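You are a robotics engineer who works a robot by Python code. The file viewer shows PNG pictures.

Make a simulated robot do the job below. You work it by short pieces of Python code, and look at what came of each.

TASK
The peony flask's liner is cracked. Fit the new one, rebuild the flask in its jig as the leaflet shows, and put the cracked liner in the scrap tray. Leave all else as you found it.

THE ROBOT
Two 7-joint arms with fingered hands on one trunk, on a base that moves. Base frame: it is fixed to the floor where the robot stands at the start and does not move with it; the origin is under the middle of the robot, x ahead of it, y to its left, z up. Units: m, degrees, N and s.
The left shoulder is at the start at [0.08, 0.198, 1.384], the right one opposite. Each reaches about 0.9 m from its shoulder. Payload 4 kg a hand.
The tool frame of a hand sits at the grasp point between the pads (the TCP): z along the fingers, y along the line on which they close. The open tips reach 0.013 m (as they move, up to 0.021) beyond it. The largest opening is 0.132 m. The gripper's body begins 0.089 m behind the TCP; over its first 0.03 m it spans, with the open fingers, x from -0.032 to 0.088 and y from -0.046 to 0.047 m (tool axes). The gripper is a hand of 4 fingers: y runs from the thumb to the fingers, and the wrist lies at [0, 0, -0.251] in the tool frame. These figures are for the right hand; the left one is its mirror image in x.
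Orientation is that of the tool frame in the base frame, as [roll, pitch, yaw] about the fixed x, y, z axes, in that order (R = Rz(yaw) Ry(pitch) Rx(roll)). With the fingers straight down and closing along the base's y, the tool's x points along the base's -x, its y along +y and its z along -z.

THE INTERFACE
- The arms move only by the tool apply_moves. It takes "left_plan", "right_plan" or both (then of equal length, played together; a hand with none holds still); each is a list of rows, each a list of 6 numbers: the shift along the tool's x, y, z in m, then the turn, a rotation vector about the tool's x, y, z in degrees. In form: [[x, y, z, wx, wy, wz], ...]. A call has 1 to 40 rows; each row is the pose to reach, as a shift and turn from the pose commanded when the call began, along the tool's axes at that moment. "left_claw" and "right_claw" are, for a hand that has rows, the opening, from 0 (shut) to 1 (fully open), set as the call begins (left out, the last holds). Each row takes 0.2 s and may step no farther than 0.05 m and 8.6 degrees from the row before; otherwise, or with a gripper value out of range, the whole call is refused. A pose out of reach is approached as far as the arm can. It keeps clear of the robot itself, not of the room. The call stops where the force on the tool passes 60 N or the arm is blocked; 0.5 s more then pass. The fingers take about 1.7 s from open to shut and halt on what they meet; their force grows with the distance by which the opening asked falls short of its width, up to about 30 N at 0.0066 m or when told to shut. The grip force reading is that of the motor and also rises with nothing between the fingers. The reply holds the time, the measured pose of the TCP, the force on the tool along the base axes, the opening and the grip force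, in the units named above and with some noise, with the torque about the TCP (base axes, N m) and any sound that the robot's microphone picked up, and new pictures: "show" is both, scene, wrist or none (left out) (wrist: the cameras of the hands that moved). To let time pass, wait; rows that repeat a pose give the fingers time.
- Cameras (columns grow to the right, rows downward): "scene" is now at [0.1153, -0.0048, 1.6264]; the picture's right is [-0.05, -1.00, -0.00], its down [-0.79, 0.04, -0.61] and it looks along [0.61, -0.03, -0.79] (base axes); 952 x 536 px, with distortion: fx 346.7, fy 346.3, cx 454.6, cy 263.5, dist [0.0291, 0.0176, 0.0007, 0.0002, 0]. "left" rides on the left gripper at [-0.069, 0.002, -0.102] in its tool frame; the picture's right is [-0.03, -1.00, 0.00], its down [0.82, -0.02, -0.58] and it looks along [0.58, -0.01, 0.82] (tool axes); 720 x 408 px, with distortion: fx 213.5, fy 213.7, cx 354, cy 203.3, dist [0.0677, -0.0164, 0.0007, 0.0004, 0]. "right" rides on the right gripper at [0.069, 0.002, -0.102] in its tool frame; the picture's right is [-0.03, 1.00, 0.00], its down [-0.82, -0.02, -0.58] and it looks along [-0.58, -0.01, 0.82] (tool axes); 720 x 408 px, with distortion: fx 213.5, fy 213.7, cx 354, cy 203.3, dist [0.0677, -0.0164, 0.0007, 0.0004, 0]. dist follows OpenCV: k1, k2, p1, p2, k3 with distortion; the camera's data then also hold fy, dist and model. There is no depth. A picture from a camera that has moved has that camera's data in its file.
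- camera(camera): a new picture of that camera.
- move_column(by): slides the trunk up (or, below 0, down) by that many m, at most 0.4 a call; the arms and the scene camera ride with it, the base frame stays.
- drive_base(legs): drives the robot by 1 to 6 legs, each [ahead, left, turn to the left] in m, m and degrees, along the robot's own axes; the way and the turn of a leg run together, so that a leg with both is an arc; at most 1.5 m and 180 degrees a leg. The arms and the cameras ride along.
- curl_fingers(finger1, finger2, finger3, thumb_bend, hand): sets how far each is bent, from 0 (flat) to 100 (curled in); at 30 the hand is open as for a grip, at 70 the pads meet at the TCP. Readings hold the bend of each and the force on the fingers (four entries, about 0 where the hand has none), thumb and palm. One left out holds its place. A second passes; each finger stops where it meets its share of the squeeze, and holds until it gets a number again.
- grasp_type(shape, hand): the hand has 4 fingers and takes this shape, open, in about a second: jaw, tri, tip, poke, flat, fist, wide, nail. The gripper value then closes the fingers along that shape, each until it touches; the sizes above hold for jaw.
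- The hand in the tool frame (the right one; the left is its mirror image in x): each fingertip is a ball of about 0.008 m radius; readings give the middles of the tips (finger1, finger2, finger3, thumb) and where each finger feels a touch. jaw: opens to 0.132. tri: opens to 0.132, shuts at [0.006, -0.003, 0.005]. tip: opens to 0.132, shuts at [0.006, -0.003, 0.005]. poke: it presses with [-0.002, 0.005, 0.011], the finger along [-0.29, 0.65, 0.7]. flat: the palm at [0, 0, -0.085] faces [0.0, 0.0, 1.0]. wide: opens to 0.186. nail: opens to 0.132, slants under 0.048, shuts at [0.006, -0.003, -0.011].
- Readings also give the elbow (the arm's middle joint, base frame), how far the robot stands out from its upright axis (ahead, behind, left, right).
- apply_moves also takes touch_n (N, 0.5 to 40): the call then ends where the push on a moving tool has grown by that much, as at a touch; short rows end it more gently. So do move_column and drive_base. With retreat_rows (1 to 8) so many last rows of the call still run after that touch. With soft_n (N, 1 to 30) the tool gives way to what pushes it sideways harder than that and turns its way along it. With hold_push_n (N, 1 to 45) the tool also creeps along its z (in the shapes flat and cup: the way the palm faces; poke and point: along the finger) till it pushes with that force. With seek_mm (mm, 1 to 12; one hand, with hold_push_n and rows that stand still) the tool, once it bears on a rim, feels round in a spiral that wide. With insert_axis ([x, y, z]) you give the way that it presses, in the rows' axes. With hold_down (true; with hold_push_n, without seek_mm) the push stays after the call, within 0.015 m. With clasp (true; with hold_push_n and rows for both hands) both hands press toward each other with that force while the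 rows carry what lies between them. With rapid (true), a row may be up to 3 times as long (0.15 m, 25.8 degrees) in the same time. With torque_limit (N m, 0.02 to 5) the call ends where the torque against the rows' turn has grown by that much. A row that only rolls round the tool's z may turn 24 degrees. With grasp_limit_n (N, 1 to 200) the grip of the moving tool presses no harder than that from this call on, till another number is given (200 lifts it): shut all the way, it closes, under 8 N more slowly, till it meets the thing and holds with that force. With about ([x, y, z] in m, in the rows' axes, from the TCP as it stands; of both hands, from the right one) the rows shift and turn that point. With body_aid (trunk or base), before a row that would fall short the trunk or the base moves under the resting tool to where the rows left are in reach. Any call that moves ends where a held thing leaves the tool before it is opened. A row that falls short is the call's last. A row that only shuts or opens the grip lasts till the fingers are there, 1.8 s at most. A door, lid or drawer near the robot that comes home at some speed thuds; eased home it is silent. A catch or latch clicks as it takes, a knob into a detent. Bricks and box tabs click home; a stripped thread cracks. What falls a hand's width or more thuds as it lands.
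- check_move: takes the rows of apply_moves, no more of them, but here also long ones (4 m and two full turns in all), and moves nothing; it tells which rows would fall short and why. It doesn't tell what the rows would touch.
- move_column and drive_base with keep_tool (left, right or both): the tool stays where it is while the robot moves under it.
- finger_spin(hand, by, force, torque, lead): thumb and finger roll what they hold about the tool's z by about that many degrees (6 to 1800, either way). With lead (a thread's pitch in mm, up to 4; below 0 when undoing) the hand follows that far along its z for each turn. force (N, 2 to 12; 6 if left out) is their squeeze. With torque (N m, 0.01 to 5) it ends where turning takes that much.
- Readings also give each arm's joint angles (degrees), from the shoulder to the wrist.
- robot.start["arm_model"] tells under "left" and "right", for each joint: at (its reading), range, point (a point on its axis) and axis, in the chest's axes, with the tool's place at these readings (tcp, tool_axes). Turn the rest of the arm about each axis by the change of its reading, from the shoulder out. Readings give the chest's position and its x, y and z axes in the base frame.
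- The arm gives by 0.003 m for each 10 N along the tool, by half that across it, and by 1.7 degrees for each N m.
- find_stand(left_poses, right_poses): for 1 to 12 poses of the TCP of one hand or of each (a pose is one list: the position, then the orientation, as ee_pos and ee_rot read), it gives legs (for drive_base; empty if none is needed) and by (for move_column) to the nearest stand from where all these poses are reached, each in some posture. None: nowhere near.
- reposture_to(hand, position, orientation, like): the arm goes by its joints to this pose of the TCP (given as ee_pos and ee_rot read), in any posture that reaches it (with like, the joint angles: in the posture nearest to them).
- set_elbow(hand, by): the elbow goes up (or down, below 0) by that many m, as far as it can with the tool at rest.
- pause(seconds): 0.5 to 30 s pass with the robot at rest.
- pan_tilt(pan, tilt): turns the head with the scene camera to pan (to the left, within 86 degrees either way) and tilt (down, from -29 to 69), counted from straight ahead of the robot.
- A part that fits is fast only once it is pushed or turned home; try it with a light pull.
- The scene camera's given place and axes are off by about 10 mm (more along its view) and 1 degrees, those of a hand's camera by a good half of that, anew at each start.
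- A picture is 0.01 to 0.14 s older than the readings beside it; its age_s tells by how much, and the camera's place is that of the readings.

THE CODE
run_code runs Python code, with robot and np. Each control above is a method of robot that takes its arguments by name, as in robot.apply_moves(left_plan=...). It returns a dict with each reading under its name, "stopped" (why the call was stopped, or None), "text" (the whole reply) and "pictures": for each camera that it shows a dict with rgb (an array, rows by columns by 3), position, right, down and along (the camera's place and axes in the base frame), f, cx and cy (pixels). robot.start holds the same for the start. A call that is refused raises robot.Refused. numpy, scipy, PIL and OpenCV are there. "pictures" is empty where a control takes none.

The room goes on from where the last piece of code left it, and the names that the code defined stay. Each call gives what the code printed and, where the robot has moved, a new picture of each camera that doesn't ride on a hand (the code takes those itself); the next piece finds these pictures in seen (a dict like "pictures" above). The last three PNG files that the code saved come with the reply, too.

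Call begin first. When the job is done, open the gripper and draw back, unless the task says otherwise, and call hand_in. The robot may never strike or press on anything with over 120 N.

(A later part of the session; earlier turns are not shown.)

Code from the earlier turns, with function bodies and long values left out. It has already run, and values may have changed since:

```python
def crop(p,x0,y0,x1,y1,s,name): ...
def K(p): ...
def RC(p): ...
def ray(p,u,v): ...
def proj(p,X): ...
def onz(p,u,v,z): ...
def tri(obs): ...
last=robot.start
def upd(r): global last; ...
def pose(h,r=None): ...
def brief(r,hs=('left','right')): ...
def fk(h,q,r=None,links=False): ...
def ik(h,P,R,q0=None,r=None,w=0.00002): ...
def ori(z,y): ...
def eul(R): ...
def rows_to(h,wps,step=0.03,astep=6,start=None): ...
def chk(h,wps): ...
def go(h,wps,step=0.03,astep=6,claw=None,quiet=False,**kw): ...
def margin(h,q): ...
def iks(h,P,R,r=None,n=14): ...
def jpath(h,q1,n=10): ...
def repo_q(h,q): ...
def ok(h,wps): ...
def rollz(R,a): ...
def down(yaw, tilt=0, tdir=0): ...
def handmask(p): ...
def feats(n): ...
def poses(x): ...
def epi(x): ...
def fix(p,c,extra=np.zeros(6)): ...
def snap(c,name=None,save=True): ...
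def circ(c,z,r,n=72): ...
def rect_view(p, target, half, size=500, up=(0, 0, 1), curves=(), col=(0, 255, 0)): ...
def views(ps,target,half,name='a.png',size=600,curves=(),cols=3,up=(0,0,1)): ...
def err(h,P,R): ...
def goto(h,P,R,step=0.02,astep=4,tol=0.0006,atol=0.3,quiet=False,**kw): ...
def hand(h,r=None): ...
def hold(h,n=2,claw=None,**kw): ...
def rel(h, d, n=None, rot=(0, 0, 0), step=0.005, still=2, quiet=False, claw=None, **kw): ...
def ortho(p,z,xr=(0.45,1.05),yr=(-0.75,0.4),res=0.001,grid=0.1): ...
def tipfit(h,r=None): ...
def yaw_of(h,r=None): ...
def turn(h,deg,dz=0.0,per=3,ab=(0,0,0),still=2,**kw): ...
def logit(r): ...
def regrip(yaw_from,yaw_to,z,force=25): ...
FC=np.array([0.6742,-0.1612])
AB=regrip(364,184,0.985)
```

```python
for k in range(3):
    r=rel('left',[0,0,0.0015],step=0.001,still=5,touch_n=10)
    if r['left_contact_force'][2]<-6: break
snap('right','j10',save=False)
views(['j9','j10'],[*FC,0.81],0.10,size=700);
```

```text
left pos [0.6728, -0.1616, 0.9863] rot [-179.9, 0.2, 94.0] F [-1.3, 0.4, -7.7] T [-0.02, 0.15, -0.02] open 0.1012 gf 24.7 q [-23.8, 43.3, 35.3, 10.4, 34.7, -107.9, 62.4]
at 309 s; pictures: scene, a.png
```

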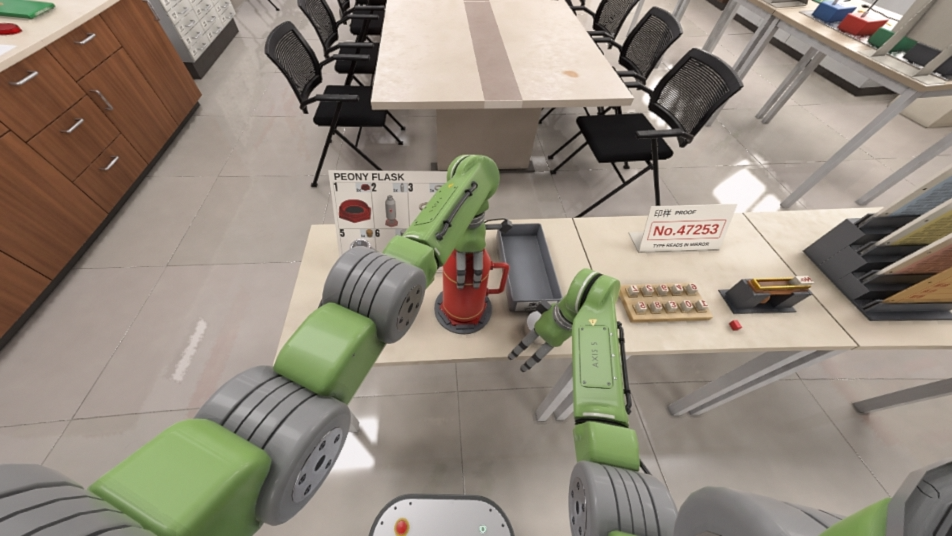

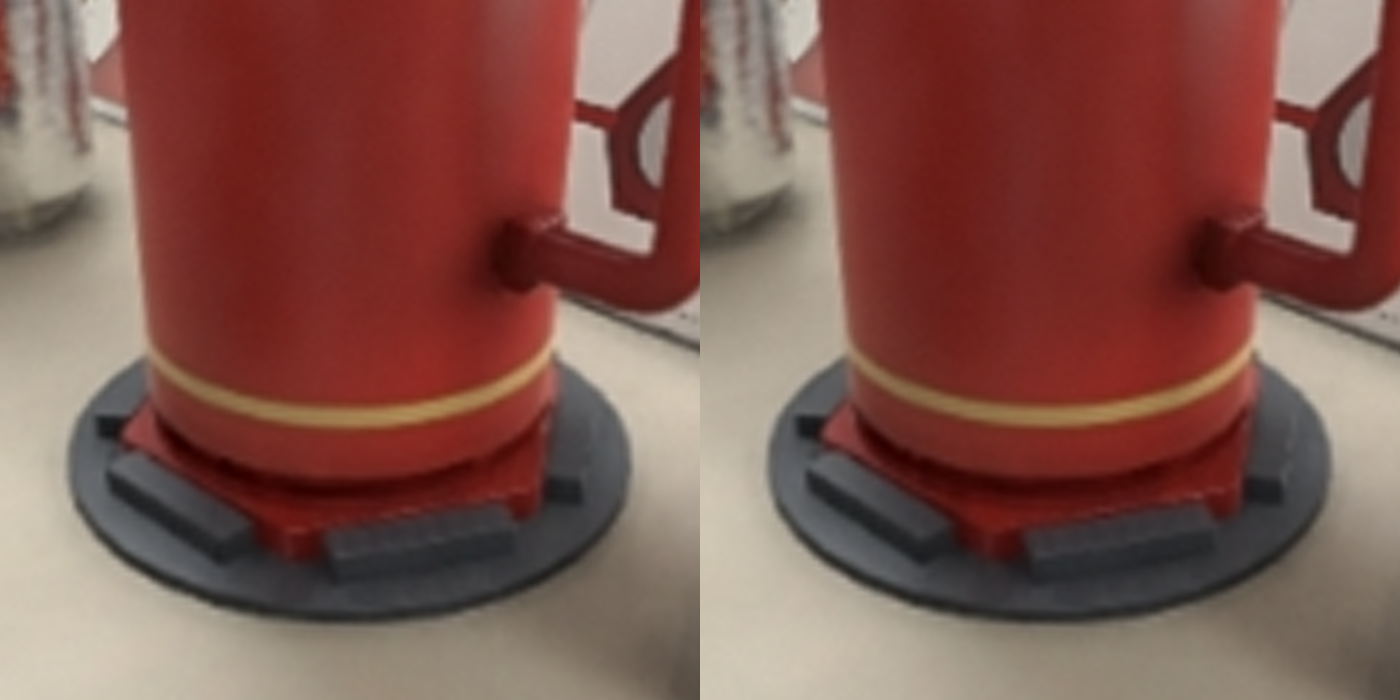

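```python
def stroke(n=5,deg=18):
    for k in range(n):
        F=last['left_contact_force'][2]
        dz=float(np.clip(0.00022+(F+4.0)*0.00018,-0.001,0.001))
        r=turn('left',deg,dz=dz,per=4,ab=AB,still=5,torque_limit=1.0); logit(r)
        if r['stopped']: break
def lifttest():
    tot=0
    for k in range(3):
        r=rel('left',[0,0,0.0015],step=0.001,still=5,touch_n=10); tot+=0.0015
        if r['left_contact_force'][2]<-6: return False,tot
    return True,tot
stroke()
free,tot=lifttest(); print(free,tot)
snap('right','j11',save=False)
views(['j9','j11'],[*FC,0.81],0.10,size=700);
```

```text
yaw 292.1 pos [0.6735, -0.1621, 0.9864] F [-0.7, -0.6, -5.4] T [-0.1, 0.15, -0.02] j7 79.4 [] 
yaw 309.8 pos [0.6729, -0.1633, 0.9857] F [0.8, 0.0, -5.8] T [-0.01, -0.03, 0.01] j7 96.5 [] 
yaw 327.8 pos [0.6731, -0.1634, 0.9859] F [0.3, -0.5, -5.4] T [0.02, 0.02, -0.02] j7 113.8 [] 
yaw 346.0 pos [0.6727, -0.1633, 0.9861] F [1.5, 0.8, -3.0] T [-0.03, -0.06, -0.02] j7 132.0 [] 
yaw 3.9 pos [0.6734, -0.1629, 0.9866] F [0.2, 1.1, -5.5] T [0.02, -0.06, -0.04] j7 150.3 [] 
left pos [0.6734, -0.163, 0.9868] rot [-180.0, 0.0, -176.1] F [-0.3, 0.8, -7.5] T [0.02, -0.08, -0.03] open 0.1012 gf 24.6 q [-24.1, 45.2, 39.1, 1.1, 32.0, -102.9, 150.3]
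False 0.0015
at 323 s; pictures: scene, a.png
```

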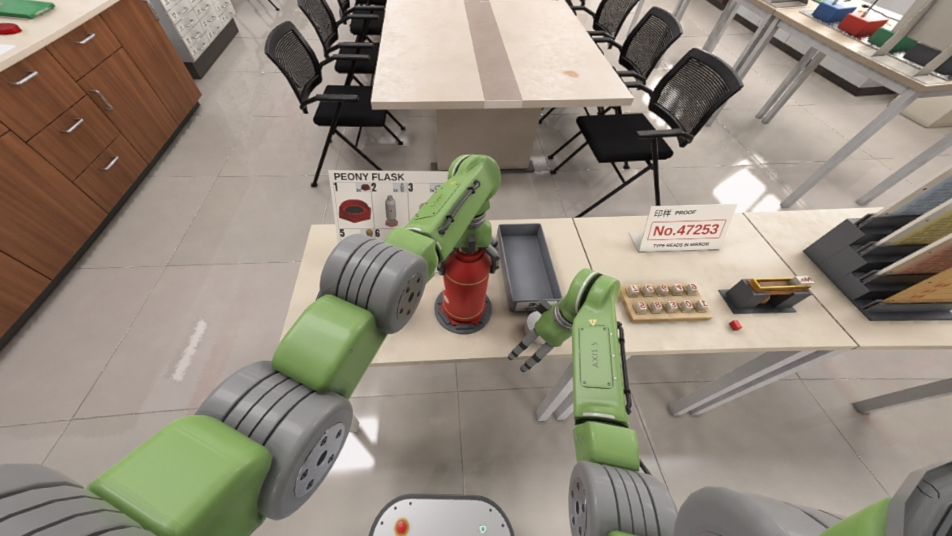

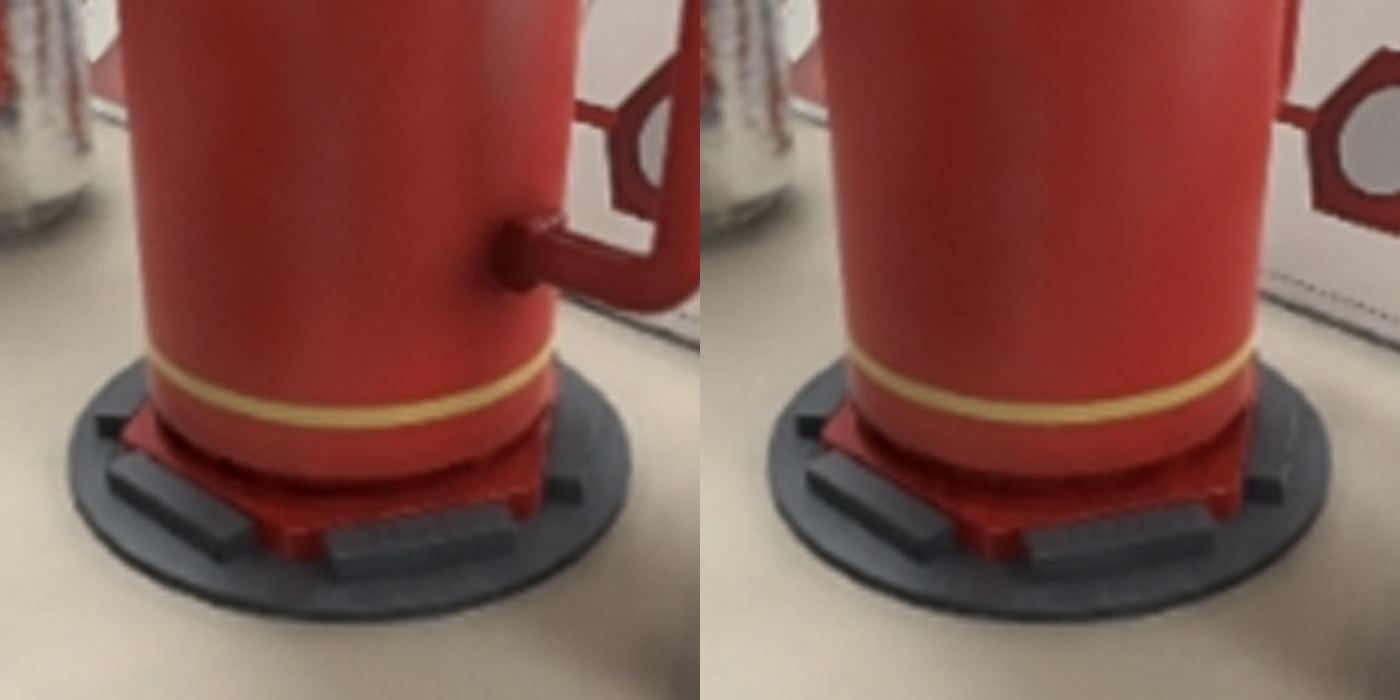

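```python
rel('left',[0,0,-0.003],step=0.001,still=4)
AB=regrip(364,184,0.987)
rel('left',[0,0,0.001],step=0.001,still=5)
stroke()
free,tot=lifttest(); print(free,tot)
if not free:
    stroke()
    free,tot=lifttest(); print(free,tot)
snap('right','j12',save=False); snap('left','j12l')
views(['j11','j12'],[*FC,0.81],0.10,size=700);
```

```text
left pos [0.6737, -0.1627, 0.9863] rot [-179.9, 0.1, -176.1] F [1.2, 1.9, -1.5] T [-0.02, -0.05, -0.05] open 0.1012 gf 25.1 q [-24.0, 45.6, 38.3, 1.3, 31.9, -102.6, 150.1]
left pos [0.673, -0.1631, 0.9865] rot [-179.9, 0.0, -176.1] F [-0.1, 0.6, 0.7] T [-0.01, -0.01, 0.0] open 0.1322 gf 0.2 q [-24.0, 45.6, 38.3, 1.2, 31.9, -102.6, 150.3]
  ff [0.1, 0.0, 0.0, 0.0, 0.0, 0.1] bend [30.0, 30.0, 30.0, 30.0] tips [[-0.0184, 0.0742, 0.0063], [0.0179, 0.0737, 0.0044], [0.0184, -0.0735, 0.0052], [-0.0191, -0.0734, 0.0053]]
   ["left joints allow a turn about the tool's z of: [330.0, -20.0]"]
left pos [0.6737, -0.161, 0.9881] rot [-179.8, -0.2, 4.3] F [0.3, -0.4, 0.4] T [0.02, -0.01, -0.03] open 0.1322 gf 0.1 q [-23.9, 43.4, 25.7, 25.5, 38.3, -115.7, -23.2]
left pos [0.6739, -0.161, 0.9882] rot [-179.8, 0.0, 4.0] F [-0.8, -0.9, 0.3] T [-0.02, 0.04, -0.05] open 0.1006 gf 24.9 q [-23.9, 43.9, 25.3, 25.2, 38.3, -115.7, -23.4]
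  ff [23.1, 22.7, 22.0, 0.1, 21.6, 0.0] bend [39.0, 39.0, 40.0, 41.0] tips [[-0.0176, 0.0587, 0.0053], [0.0178, 0.0578, 0.0066], [0.0183, -0.0571, 0.0059], [-0.0185, -0.0578, 0.0062]]
   ["left joints allow a turn about the tool's z of: [150.0, -200.0]"]
  tip circle (tool) [-0.0013  0.0003  0.006 ] r 0.0606 world [ 0.6726 -0.1614  0.9822]
left pos [0.6736, -0.1607, 0.9884] rot [-179.9, 0.0, 4.0] F [-0.4, -2.0, -2.9] T [-0.07, 0.01, -0.03] open 0.1006 gf 24.8 q [-23.8, 43.3, 25.9, 25.5, 38.5, -116.1, -23.2]
yaw 201.8 pos [0.6734, -0.1608, 0.9874] F [-0.1, -1.8, -3.9] T [-0.04, 0.03, -0.03] j7 -6.2 [] 
yaw 219.9 pos [0.6723, -0.1601, 0.9906] F [-0.1, -1.4, -5.1] T [-0.07, -0.04, 0.0] j7 11.2 [] 
yaw 238.0 pos [0.6734, -0.1586, 0.9892] F [0.1, -1.5, -3.2] T [-0.12, -0.04, -0.03] j7 28.4 [] 
yaw 255.8 pos [0.6731, -0.159, 0.9893] F [0.6, -0.8, -3.1] T [-0.04, -0.01, -0.04] j7 45.5 [] 
yaw 273.7 pos [0.672, -0.161, 0.9894] F [1.9, -1.3, -0.5] T [-0.05, -0.04, -0.06] j7 62.6 [] 
left pos [0.6726, -0.16, 0.9895] rot [-179.9, -0.1, 93.7] F [0.5, -0.5, -5.5] T [-0.07, 0.01, -0.06] open 0.0996 gf 24.6 q [-23.8, 42.9, 36.7, 9.7, 34.7, -108.5, 62.5]
left pos [0.6719, -0.1597, 0.9902] rot [-179.9, -0.1, 93.7] F [-0.9, -0.1, -7.8] T [-0.03, -0.02, -0.02] open 0.0996 gf 25.1 q [-23.8, 42.5, 37.4, 9.7, 34.8, -108.8, 62.8]
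False 0.003
yaw 291.9 pos [0.6716, -0.1594, 0.9934] F [0.6, 0.2, -2.6] T [-0.05, -0.02, 0.01] j7 79.9 [] 
yaw 309.8 pos [0.6721, -0.1593, 0.9941] F [0.7, 0.1, -3.1] T [-0.01, -0.04, 0.02] j7 97.1 [] 
yaw 327.8 pos [0.6709, -0.1618, 0.9933] F [-0.1, -0.7, -2.4] T [-0.01, -0.02, 0.0] j7 114.7 [] 
yaw 345.9 pos [0.6707, -0.1621, 0.9949] F [0.4, -0.2, -2.9] T [-0.04, -0.05, 0.01] j7 132.8 [] 
yaw 4.0 pos [0.6704, -0.1623, 0.995] F [-0.1, -0.8, -2.4] T [-0.05, -0.05, 0.01] j7 151.0 [] 
left pos [0.6701, -0.1614, 0.9961] rot [179.8, 0.0, -176.0] F [1.0, 0.3, -2.1] T [-0.01, -0.04, -0.01] open 0.0998 gf 25.0 q [-24.0, 44.2, 41.3, 1.1, 32.7, -104.6, 151.0]
left pos [0.6723, -0.1602, 0.9959] rot [179.9, 0.0, -176.0] F [0.2, -1.0, -2.3] T [-0.12, 0.02, 0.03] open 0.0998 gf 25.2 q [-23.9, 44.4, 41.2, 1.1, 32.9, -104.7, 150.9]
left pos [0.6708, -0.1605, 0.9991] rot [179.8, 0.0, -176.0] F [-0.1, 0.1, -2.8] T [-0.05, -0.02, 0.0] open 0.0994 gf 25.2 q [-24.0, 43.9, 42.1, 1.1, 33.0, -105.2, 151.3]
True 0.0045000000000000005
at 372 s; pictures: scene, j12l.png, a.png
```

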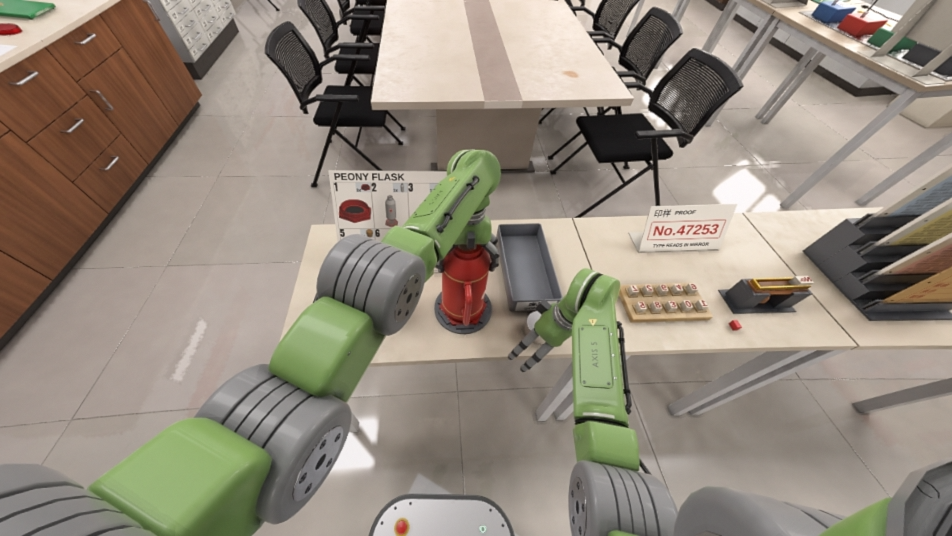

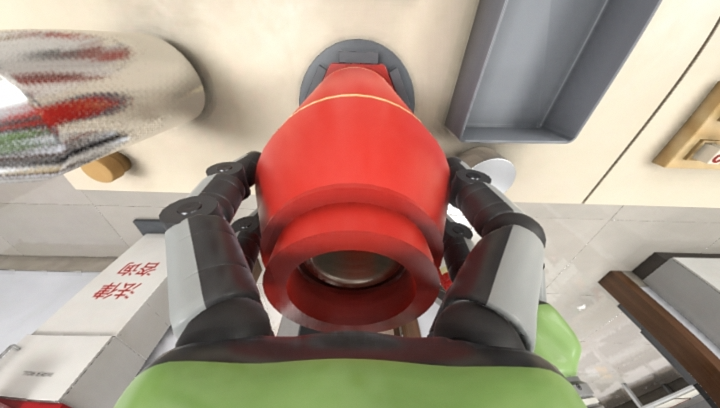

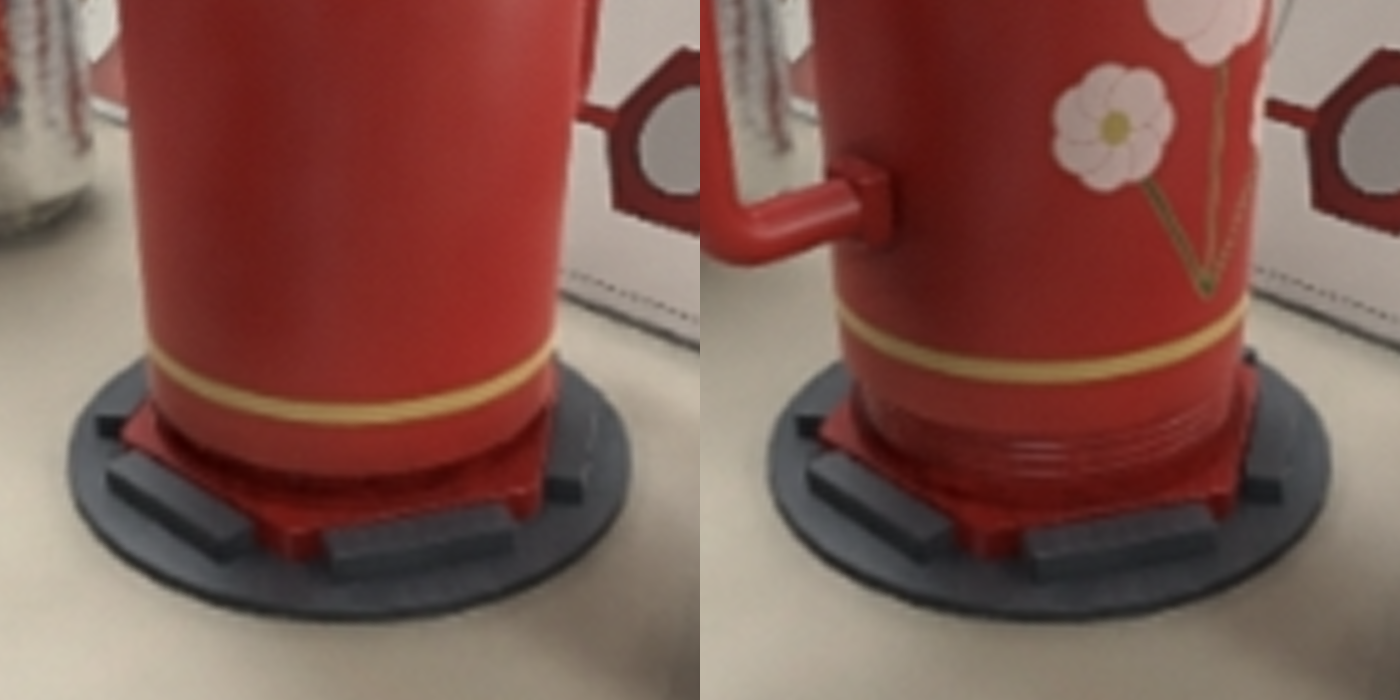

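```python
FC=np.array([0.6738,-0.1612])
goto('left',[*FC,1.015],down(4),step=0.004,touch_n=3)
r=turn('left',-90,per=5,ab=(0,0,0),torque_limit=0.4)
goto('left',[*FC,1.03],down(274),step=0.004,touch_n=3)
r=upd(robot.move_column(by=0.028,touch_n=4)); brief(r); print(r['chest position'])
chk('left',[([*FC,1.25],down(274))])
snap('right','k1',save=False); snap('left','k1l')
views(['k1'],[*FC,0.83],0.10,size=800,curves=[circ(FC,pose('left')[0][2]-0.184,0.057)]);
```

```text
left pos [0.6751, -0.162, 1.0165] rot [-179.9, 0.0, -176.1] F [0.2, 0.3, -3.6] T [0.04, 0.01, 0.01] open 0.0994 gf 24.8 q [-23.8, 45.3, 42.3, 1.2, 34.4, -107.5, 152.2]
yaw 274.3 pos [0.6753, -0.1612, 1.0175] F [0.1, -0.8, -2.7] T [-0.04, 0.03, -0.03] j7 66.4 [] 
left pos [0.6726, -0.1619, 1.0286] rot [179.8, 0.1, 93.9] F [0.4, 0.1, -3.0] T [-0.05, 0.01, 0.0] open 0.0994 gf 24.7 q [-23.9, 42.0, 40.5, 13.0, 39.2, -116.9, 67.1]
left pos [0.6735, -0.1612, 1.0592] rot [179.8, 0.2, 93.9] F [0.7, -0.4, -2.9] T [-0.02, -0.03, -0.01] open 0.0994 gf 24.5 q [-23.8, 41.8, 39.0, 16.3, 40.6, -119.3, 68.4]
right pos [0.5294, -0.3301, 0.9177] rot [179.7, 11.9, -132.0] F [0.0, 0.0, -0.3] T [0.01, -0.02, 0.0] open 0.1318 gf 0.0 q [8.5, -27.1, 68.0, 54.5, 155.6, 107.9, -0.8]
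[0.0537, -0.1173, 1.4256]
every row is in reach
at 386 s; pictures: scene, k1l.png, a.png
```

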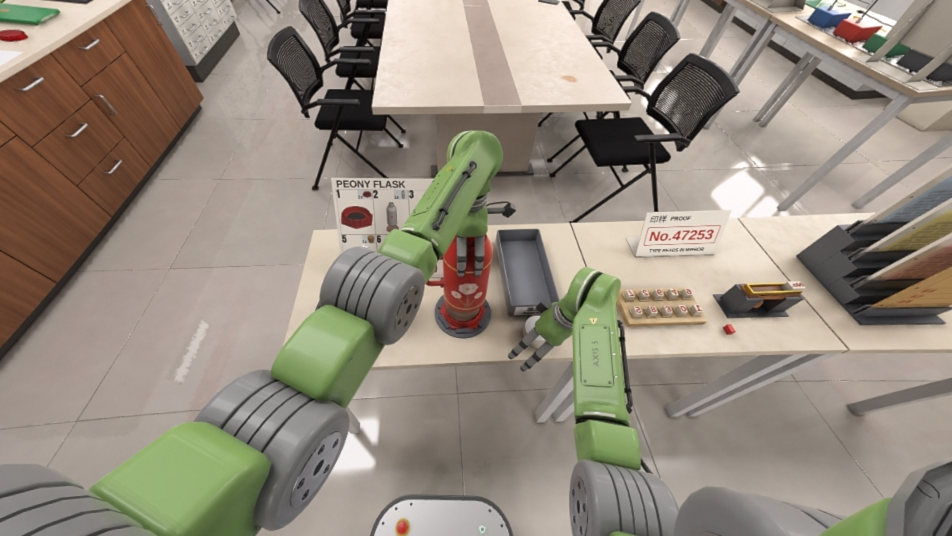

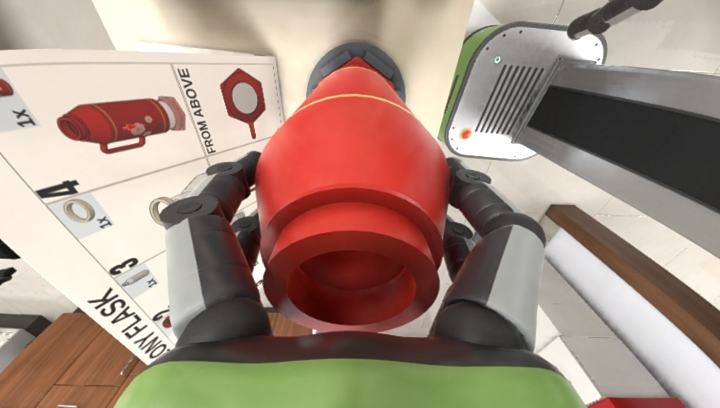

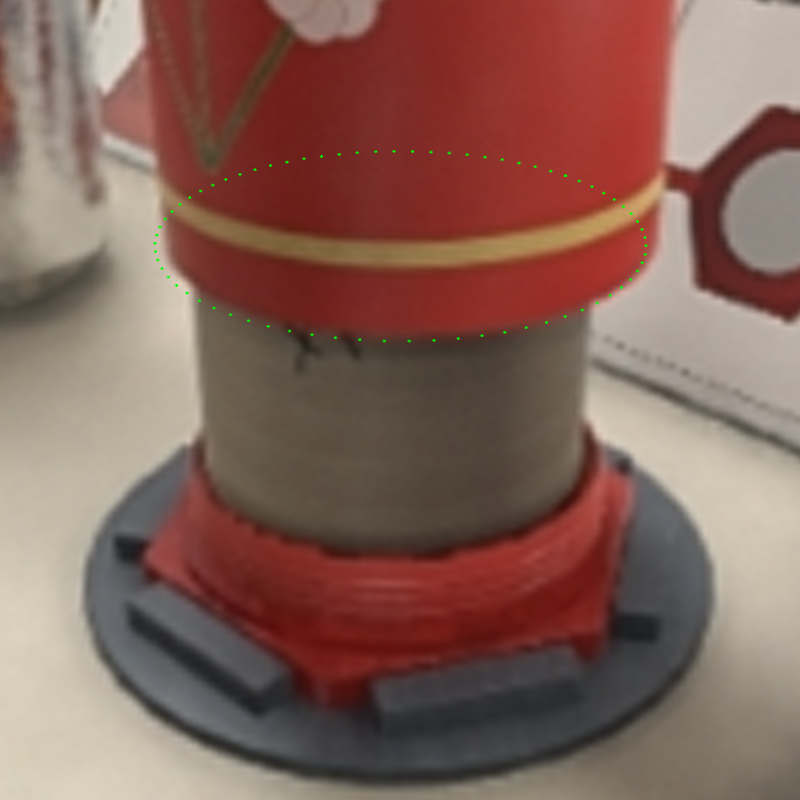

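```python
rel('left',[-0.0012,0.0012,0],step=0.002,quiet=True)
r=rel('left',[0,0,0.09],step=0.005,touch_n=3)
snap('right','k2',save=False)
if not r['stopped']:
    r=rel('left',[0,0,0.10],step=0.005,touch_n=3)
snap('right','k3'); snap('scene','k4',save=False)
views(['k2','k3','k4'],[*FC,0.95],0.2,size=600);
```

```text
left pos [0.6734, -0.1604, 1.1476] rot [179.8, 0.1, 93.8] F [-0.6, 0.3, -2.3] T [-0.02, 0.02, 0.0] open 0.0994 gf 25.3 q [-23.8, 46.2, 47.9, 11.6, 49.2, -133.2, 76.9]
left pos [0.6744, -0.1611, 1.2481] rot [179.7, 0.2, 94.0] F [-0.4, -0.5, -2.9] T [0.0, 0.01, 0.02] open 0.0994 gf 24.9 q [-23.8, 59.7, 46.8, 7.0, 61.2, -149.2, 89.1]
at 396 s; pictures: scene, k3.png, a.png
```

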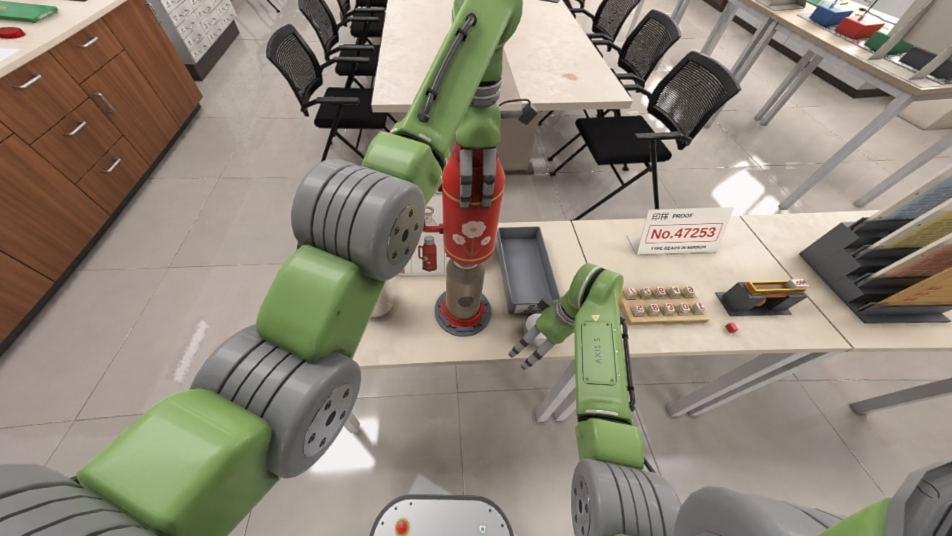

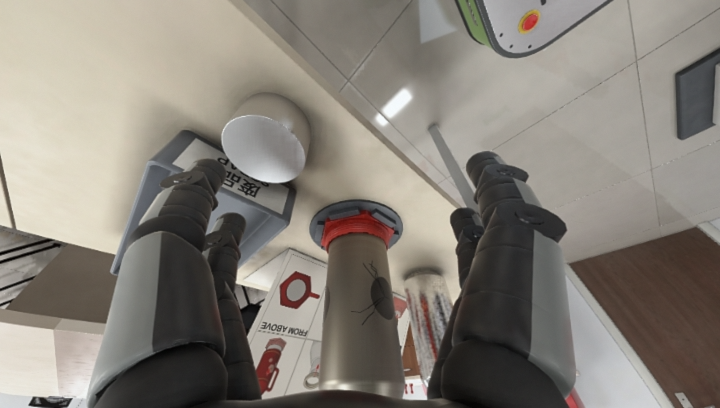

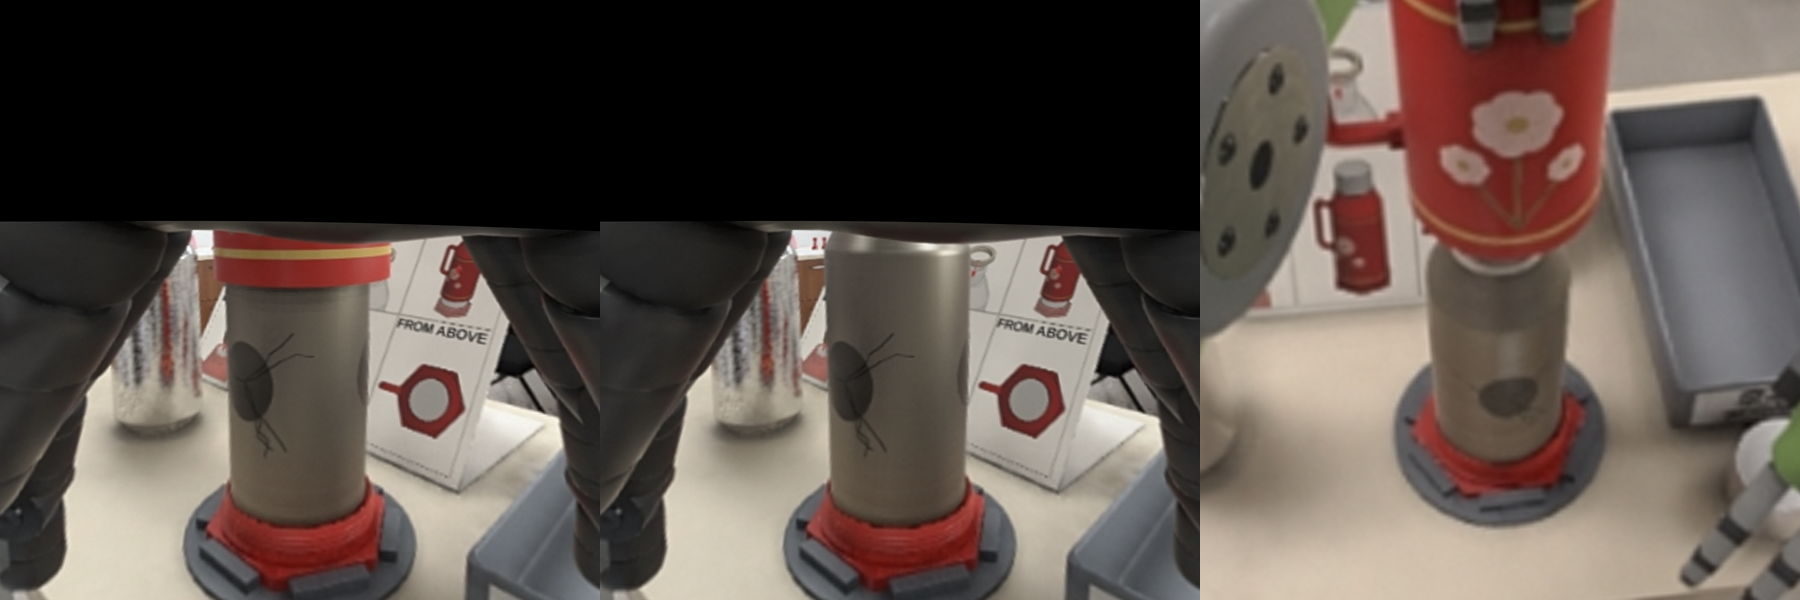

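```python
W=[([0.52,-0.36,1.04],down(48,22,48))]
if ok('right',W): go('right',W,step=0.02,astep=4)
upd(robot.pause(seconds=0.5)); snap('right','k5')
P_,R_=pose('left')
views(['k5'],[*FC,1.05],0.09,size=800,curves=[circ(P_,P_[2]-0.184,0.057),circ(FC,1.046,0.022)]);
SH=np.array([0.685,0.24])
W=[([0.705,-0.05,1.25],down(290)),([0.715,0.10,1.25],down(320)),([0.70,0.245,1.24],down(364)),([*SH,1.1],down(364)),([*SH,0.955],down(364))]
print(ok('left',W))
```

```text
right pos [0.5183, -0.3589, 1.0398] rot [-179.5, 21.8, -132.0] F [-0.6, -0.1, 0.3] T [-0.02, -0.06, -0.02] open 0.1318 gf 0.1 q [19.0, -38.0, 86.0, 64.5, 154.6, 128.1, -16.6]
True
at 399 s; pictures: scene, k5.png, a.png
```

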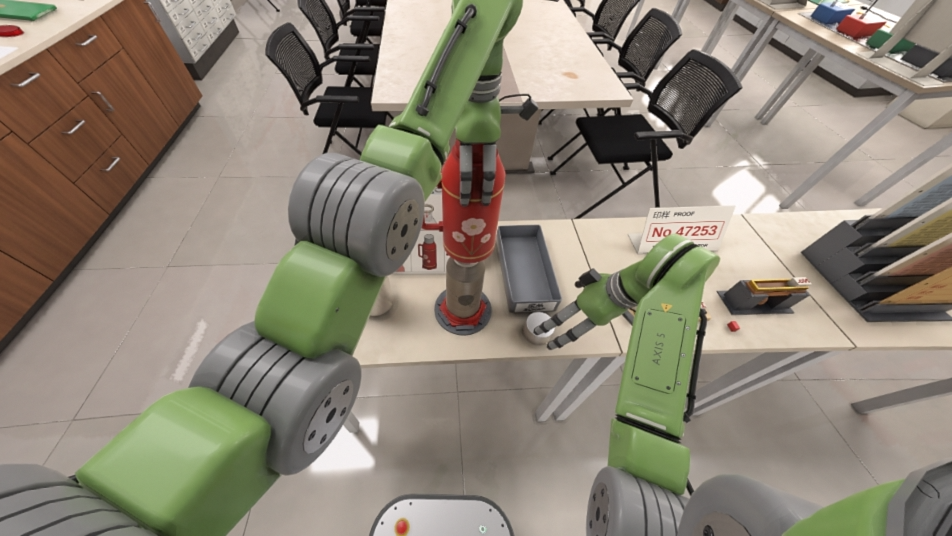

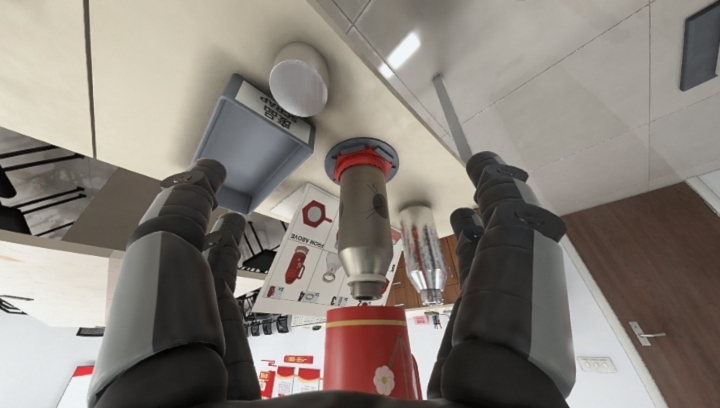

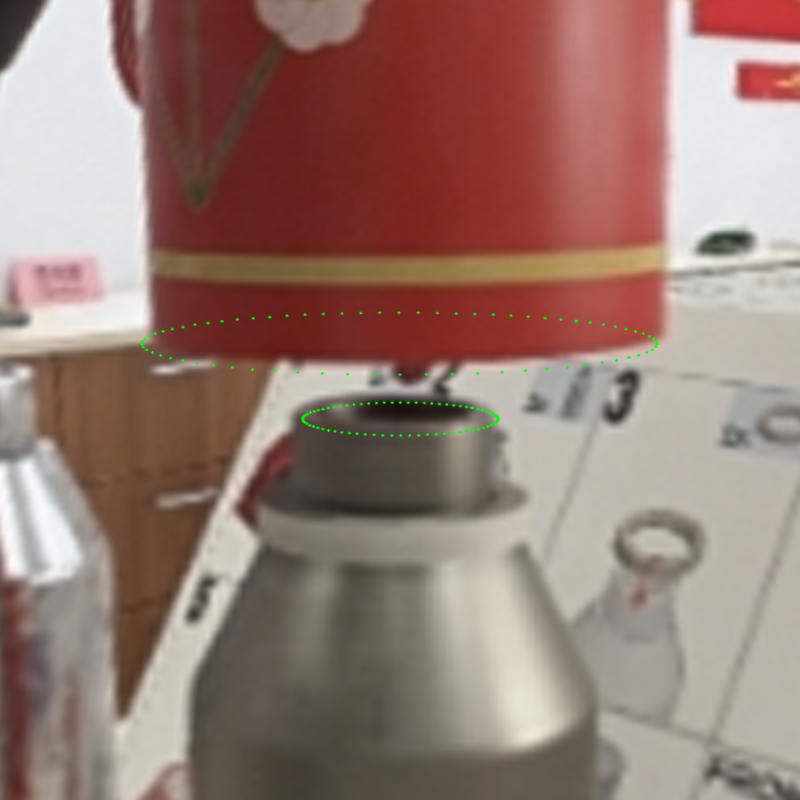

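```python
go('left',W[:3],step=0.015,astep=4)
goto('left',[*SH,1.10],down(364),step=0.012,touch_n=4)
snap('scene','k6',save=False); snap('left','k7')
r=goto('left',[*SH,0.985],down(364),step=0.006,touch_n=3)
if not r['stopped']:
    r=rel('left',[0,0,-0.035],step=0.002,touch_n=3)
hold('left',3)
```

```text
left pos [0.6958, 0.2468, 1.2402] rot [-180.0, 0.0, -175.8] F [-0.2, -0.2, -3.0] T [0.01, -0.03, 0.01] open 0.0994 gf 24.8 q [16.4, 59.2, 51.4, 1.0, 58.0, -145.1, 135.9]
left pos [0.6864, 0.2397, 1.0995] rot [-179.9, 0.0, -175.8] F [-0.5, 0.1, -3.0] T [0.02, -0.06, -0.02] open 0.1 gf 25.4 q [16.2, 37.8, 53.7, 12.4, 47.6, -130.6, 125.6]
left pos [0.686, 0.2397, 0.9845] rot [179.7, -0.1, -176.3] F [0.7, 0.1, -2.7] T [0.0, -0.02, -0.02] open 0.1 gf 24.6 q [16.0, 35.4, 39.3, 17.6, 36.6, -112.6, 114.7]
STOPPED: stopped in row 13 (left hand): the force on the tool changed by as much as was asked; the commanded pose now lies on the row's line, as far along as the tool got
left pos [0.6877, 0.2417, 0.9623] rot [179.9, 0.0, -176.0] F [0.4, 0.0, -1.8] T [-0.08, -0.02, -0.03] open 0.1 gf 25.0 q [16.2, 36.6, 35.3, 17.6, 34.7, -108.5, 112.9]
left pos [0.6877, 0.2422, 0.9623] rot [179.9, -0.1, -176.0] F [0.3, -1.3, -2.0] T [-0.09, 0.01, 0.0] open 0.1 gf 24.8 q [16.2, 36.9, 35.1, 17.5, 34.7, -108.4, 112.9]
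  ff [24.3, 23.6, 25.9, 0.0, 22.2, 0.0] bend [39.0, 40.0, 40.0, 41.0] tips [[-0.0176, 0.0587, 0.0053], [0.0186, 0.0571, 0.0059], [0.0182, -0.057, 0.0059], [-0.0194, -0.0576, 0.0053]]
   ["left joints allow a turn about the tool's z of: [290.0, -60.0]"]
at 426 s; pictures: scene, k7.png
```

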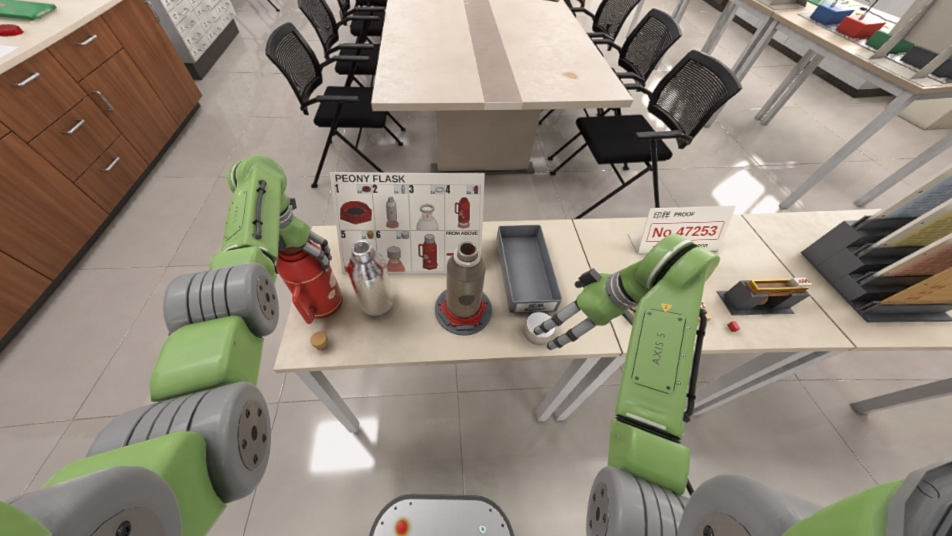

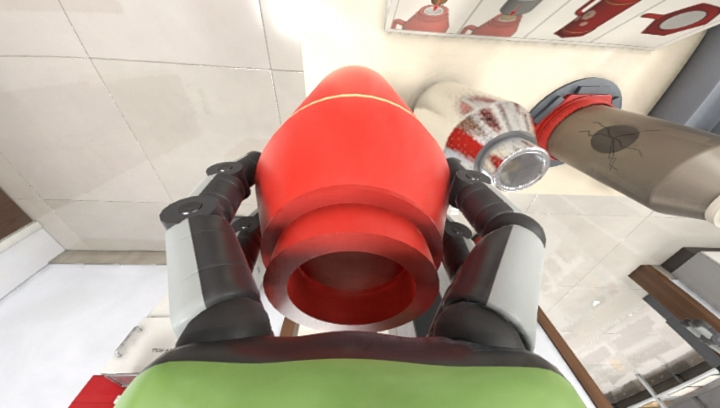

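```python
rel('left',[0,0,-0.0012],step=0.001,still=4)
SH_POSE=pose('left'); tipfit('left')
hold('left',3,claw=0,grasp_limit_n=8)
hold('left',5,claw=1.0)
rel('left',[0,0,0.13],step=0.008,touch_n=3)
snap('left','m1')
W=[([0.68,0.12,1.12],down(300)),([0.68,0.06,1.12],down(240))]
if ok('left',W): go('left',W,step=0.02,astep=5)
upd(robot.pause(seconds=0.5)); snap('left','m2')
```

```text
left pos [0.6866, 0.241, 0.9636] rot [179.8, 0.0, -176.0] F [0.6, 0.0, 0.7] T [0.02, -0.03, 0.01] open 0.1 gf 24.9 q [16.2, 36.5, 35.4, 17.7, 34.6, -108.5, 112.8]
  tip circle (tool) [-0.0018  0.0002  0.0056] r 0.0605 world [0.6884 0.2414 0.958 ]
left pos [0.6866, 0.241, 0.9636] rot [179.8, 0.0, -176.0] F [1.4, 1.3, 0.5] T [0.01, -0.02, 0.03] open 0.102 gf 8.5 q [16.2, 36.5, 35.4, 17.7, 34.6, -108.5, 112.9]
  ff [9.4, 8.7, 11.1, 0.1, 6.8, 0.0] bend [39.0, 39.0, 40.0, 40.0] tips [[-0.0176, 0.0587, 0.0053], [0.0176, 0.0593, 0.0056], [0.0177, -0.0582, 0.0066], [-0.0181, -0.0595, 0.006]]
   ["left joints allow a turn about the tool's z of: [290.0, -60.0]"]
left pos [0.6856, 0.2419, 0.9614] rot [179.8, 0.0, -176.0] F [1.0, 0.3, -0.1] T [-0.02, -0.01, 0.04] open 0.1319 gf 0.1 q [16.2, 36.4, 35.4, 17.7, 34.5, -108.3, 112.8]
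  ff [0.0, 0.0, 0.1, 0.0, 0.0, 0.0] bend [30.0, 30.0, 30.0, 30.0] tips [[-0.0184, 0.074, 0.006], [0.018, 0.074, 0.0045], [0.0177, -0.074, 0.005], [-0.0197, -0.074, 0.005]]
   ["left joints allow a turn about the tool's z of: [290.0, -60.0]"]
left pos [0.6849, 0.2412, 1.0934] rot [179.8, 0.0, -176.0] F [0.6, 0.0, -0.9] T [0.0, -0.04, 0.0] open 0.1319 gf 0.2 q [16.2, 37.3, 55.7, 8.9, 44.9, -127.0, 123.1]
left pos [0.681, 0.0593, 1.118] rot [179.8, -0.2, 60.1] F [0.1, -0.5, 0.0] T [0.0, -0.01, 0.01] open 0.1319 gf 0.1 q [-2.0, 29.0, 59.0, 24.0, 58.0, -145.4, 30.4]
at 443 s; pictures: scene, m1.png, m2.png
```

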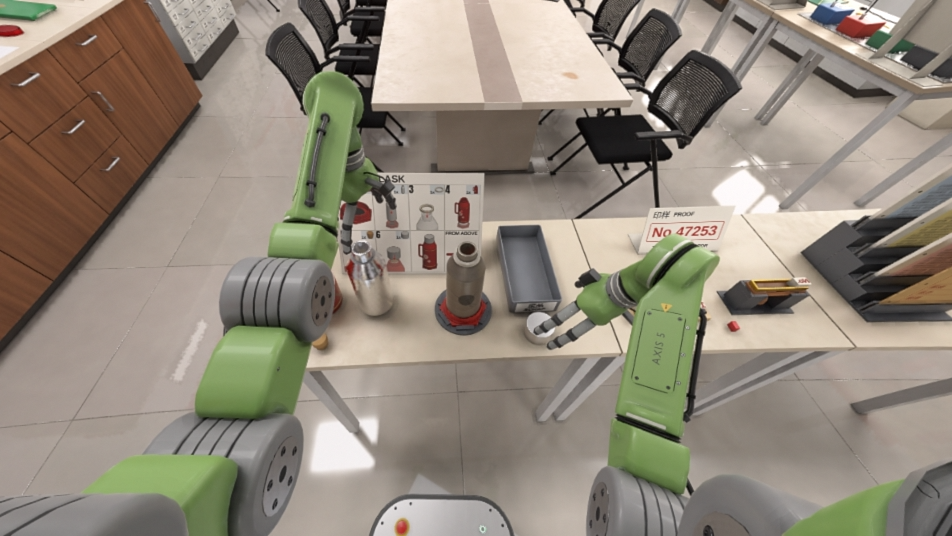

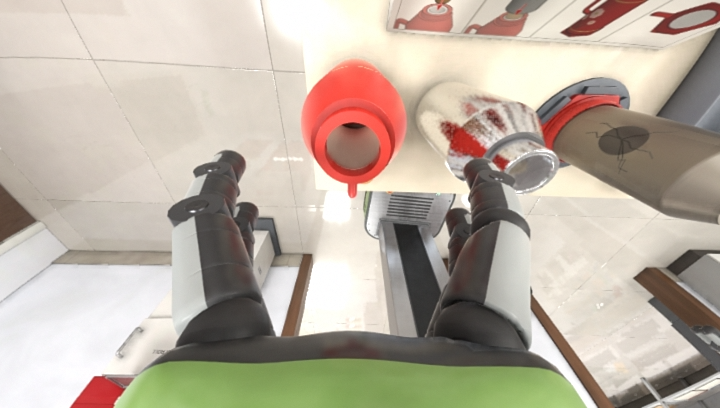

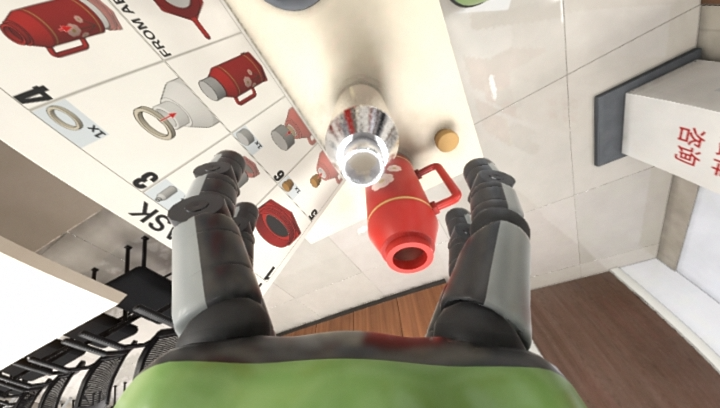

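```python
W=[([0.68,0.08,1.12],down(170)),([0.67,0.08,1.11],down(95,12,-90))]
if ok('left',W): go('left',W,step=0.02,astep=6)
W=[([0.58,-0.30,1.12],down(20,10,30)),([*FC,1.11],down(0))]
if ok('right',W): go('right',W,step=0.02,astep=4,claw=0.55)
goto('right',[*FC,1.09],down(0)); upd(robot.pause(seconds=0.5))
snap('right','n1'); snap('left','n2')
cv=[circ(FC,1.047,0.0225),circ(FC,1.028,0.030)]
views(['n1','n2','k5'],[*FC,1.035],0.05,curves=cv);
```

```text
left pos [0.6695, 0.0808, 1.1106] rot [178.7, -11.9, -84.8] F [-0.1, 0.2, 0.4] T [-0.03, 0.0, 0.0] open 0.1319 gf 0.1 q [5.7, 26.1, 52.4, 34.7, 75.7, -150.9, -112.6]
right pos [0.6733, -0.1605, 1.1115] rot [-179.9, -0.2, 179.6] F [-0.4, 0.1, -0.4] T [0.01, -0.01, -0.01] open 0.0721 gf 0.0 q [-15.9, 33.7, 47.3, 29.9, 122.8, 144.1, 48.9]
right pos [0.6737, -0.1615, 1.0919] rot [-179.9, -0.2, -179.8] F [-0.3, -1.0, 0.2] T [0.03, 0.0, 0.0] open 0.0721 gf 0.0 q [-15.9, 33.3, 44.1, 32.0, 124.9, 141.3, 50.6]
at 456 s; pictures: scene, n1.png, n2.png, a.png
```

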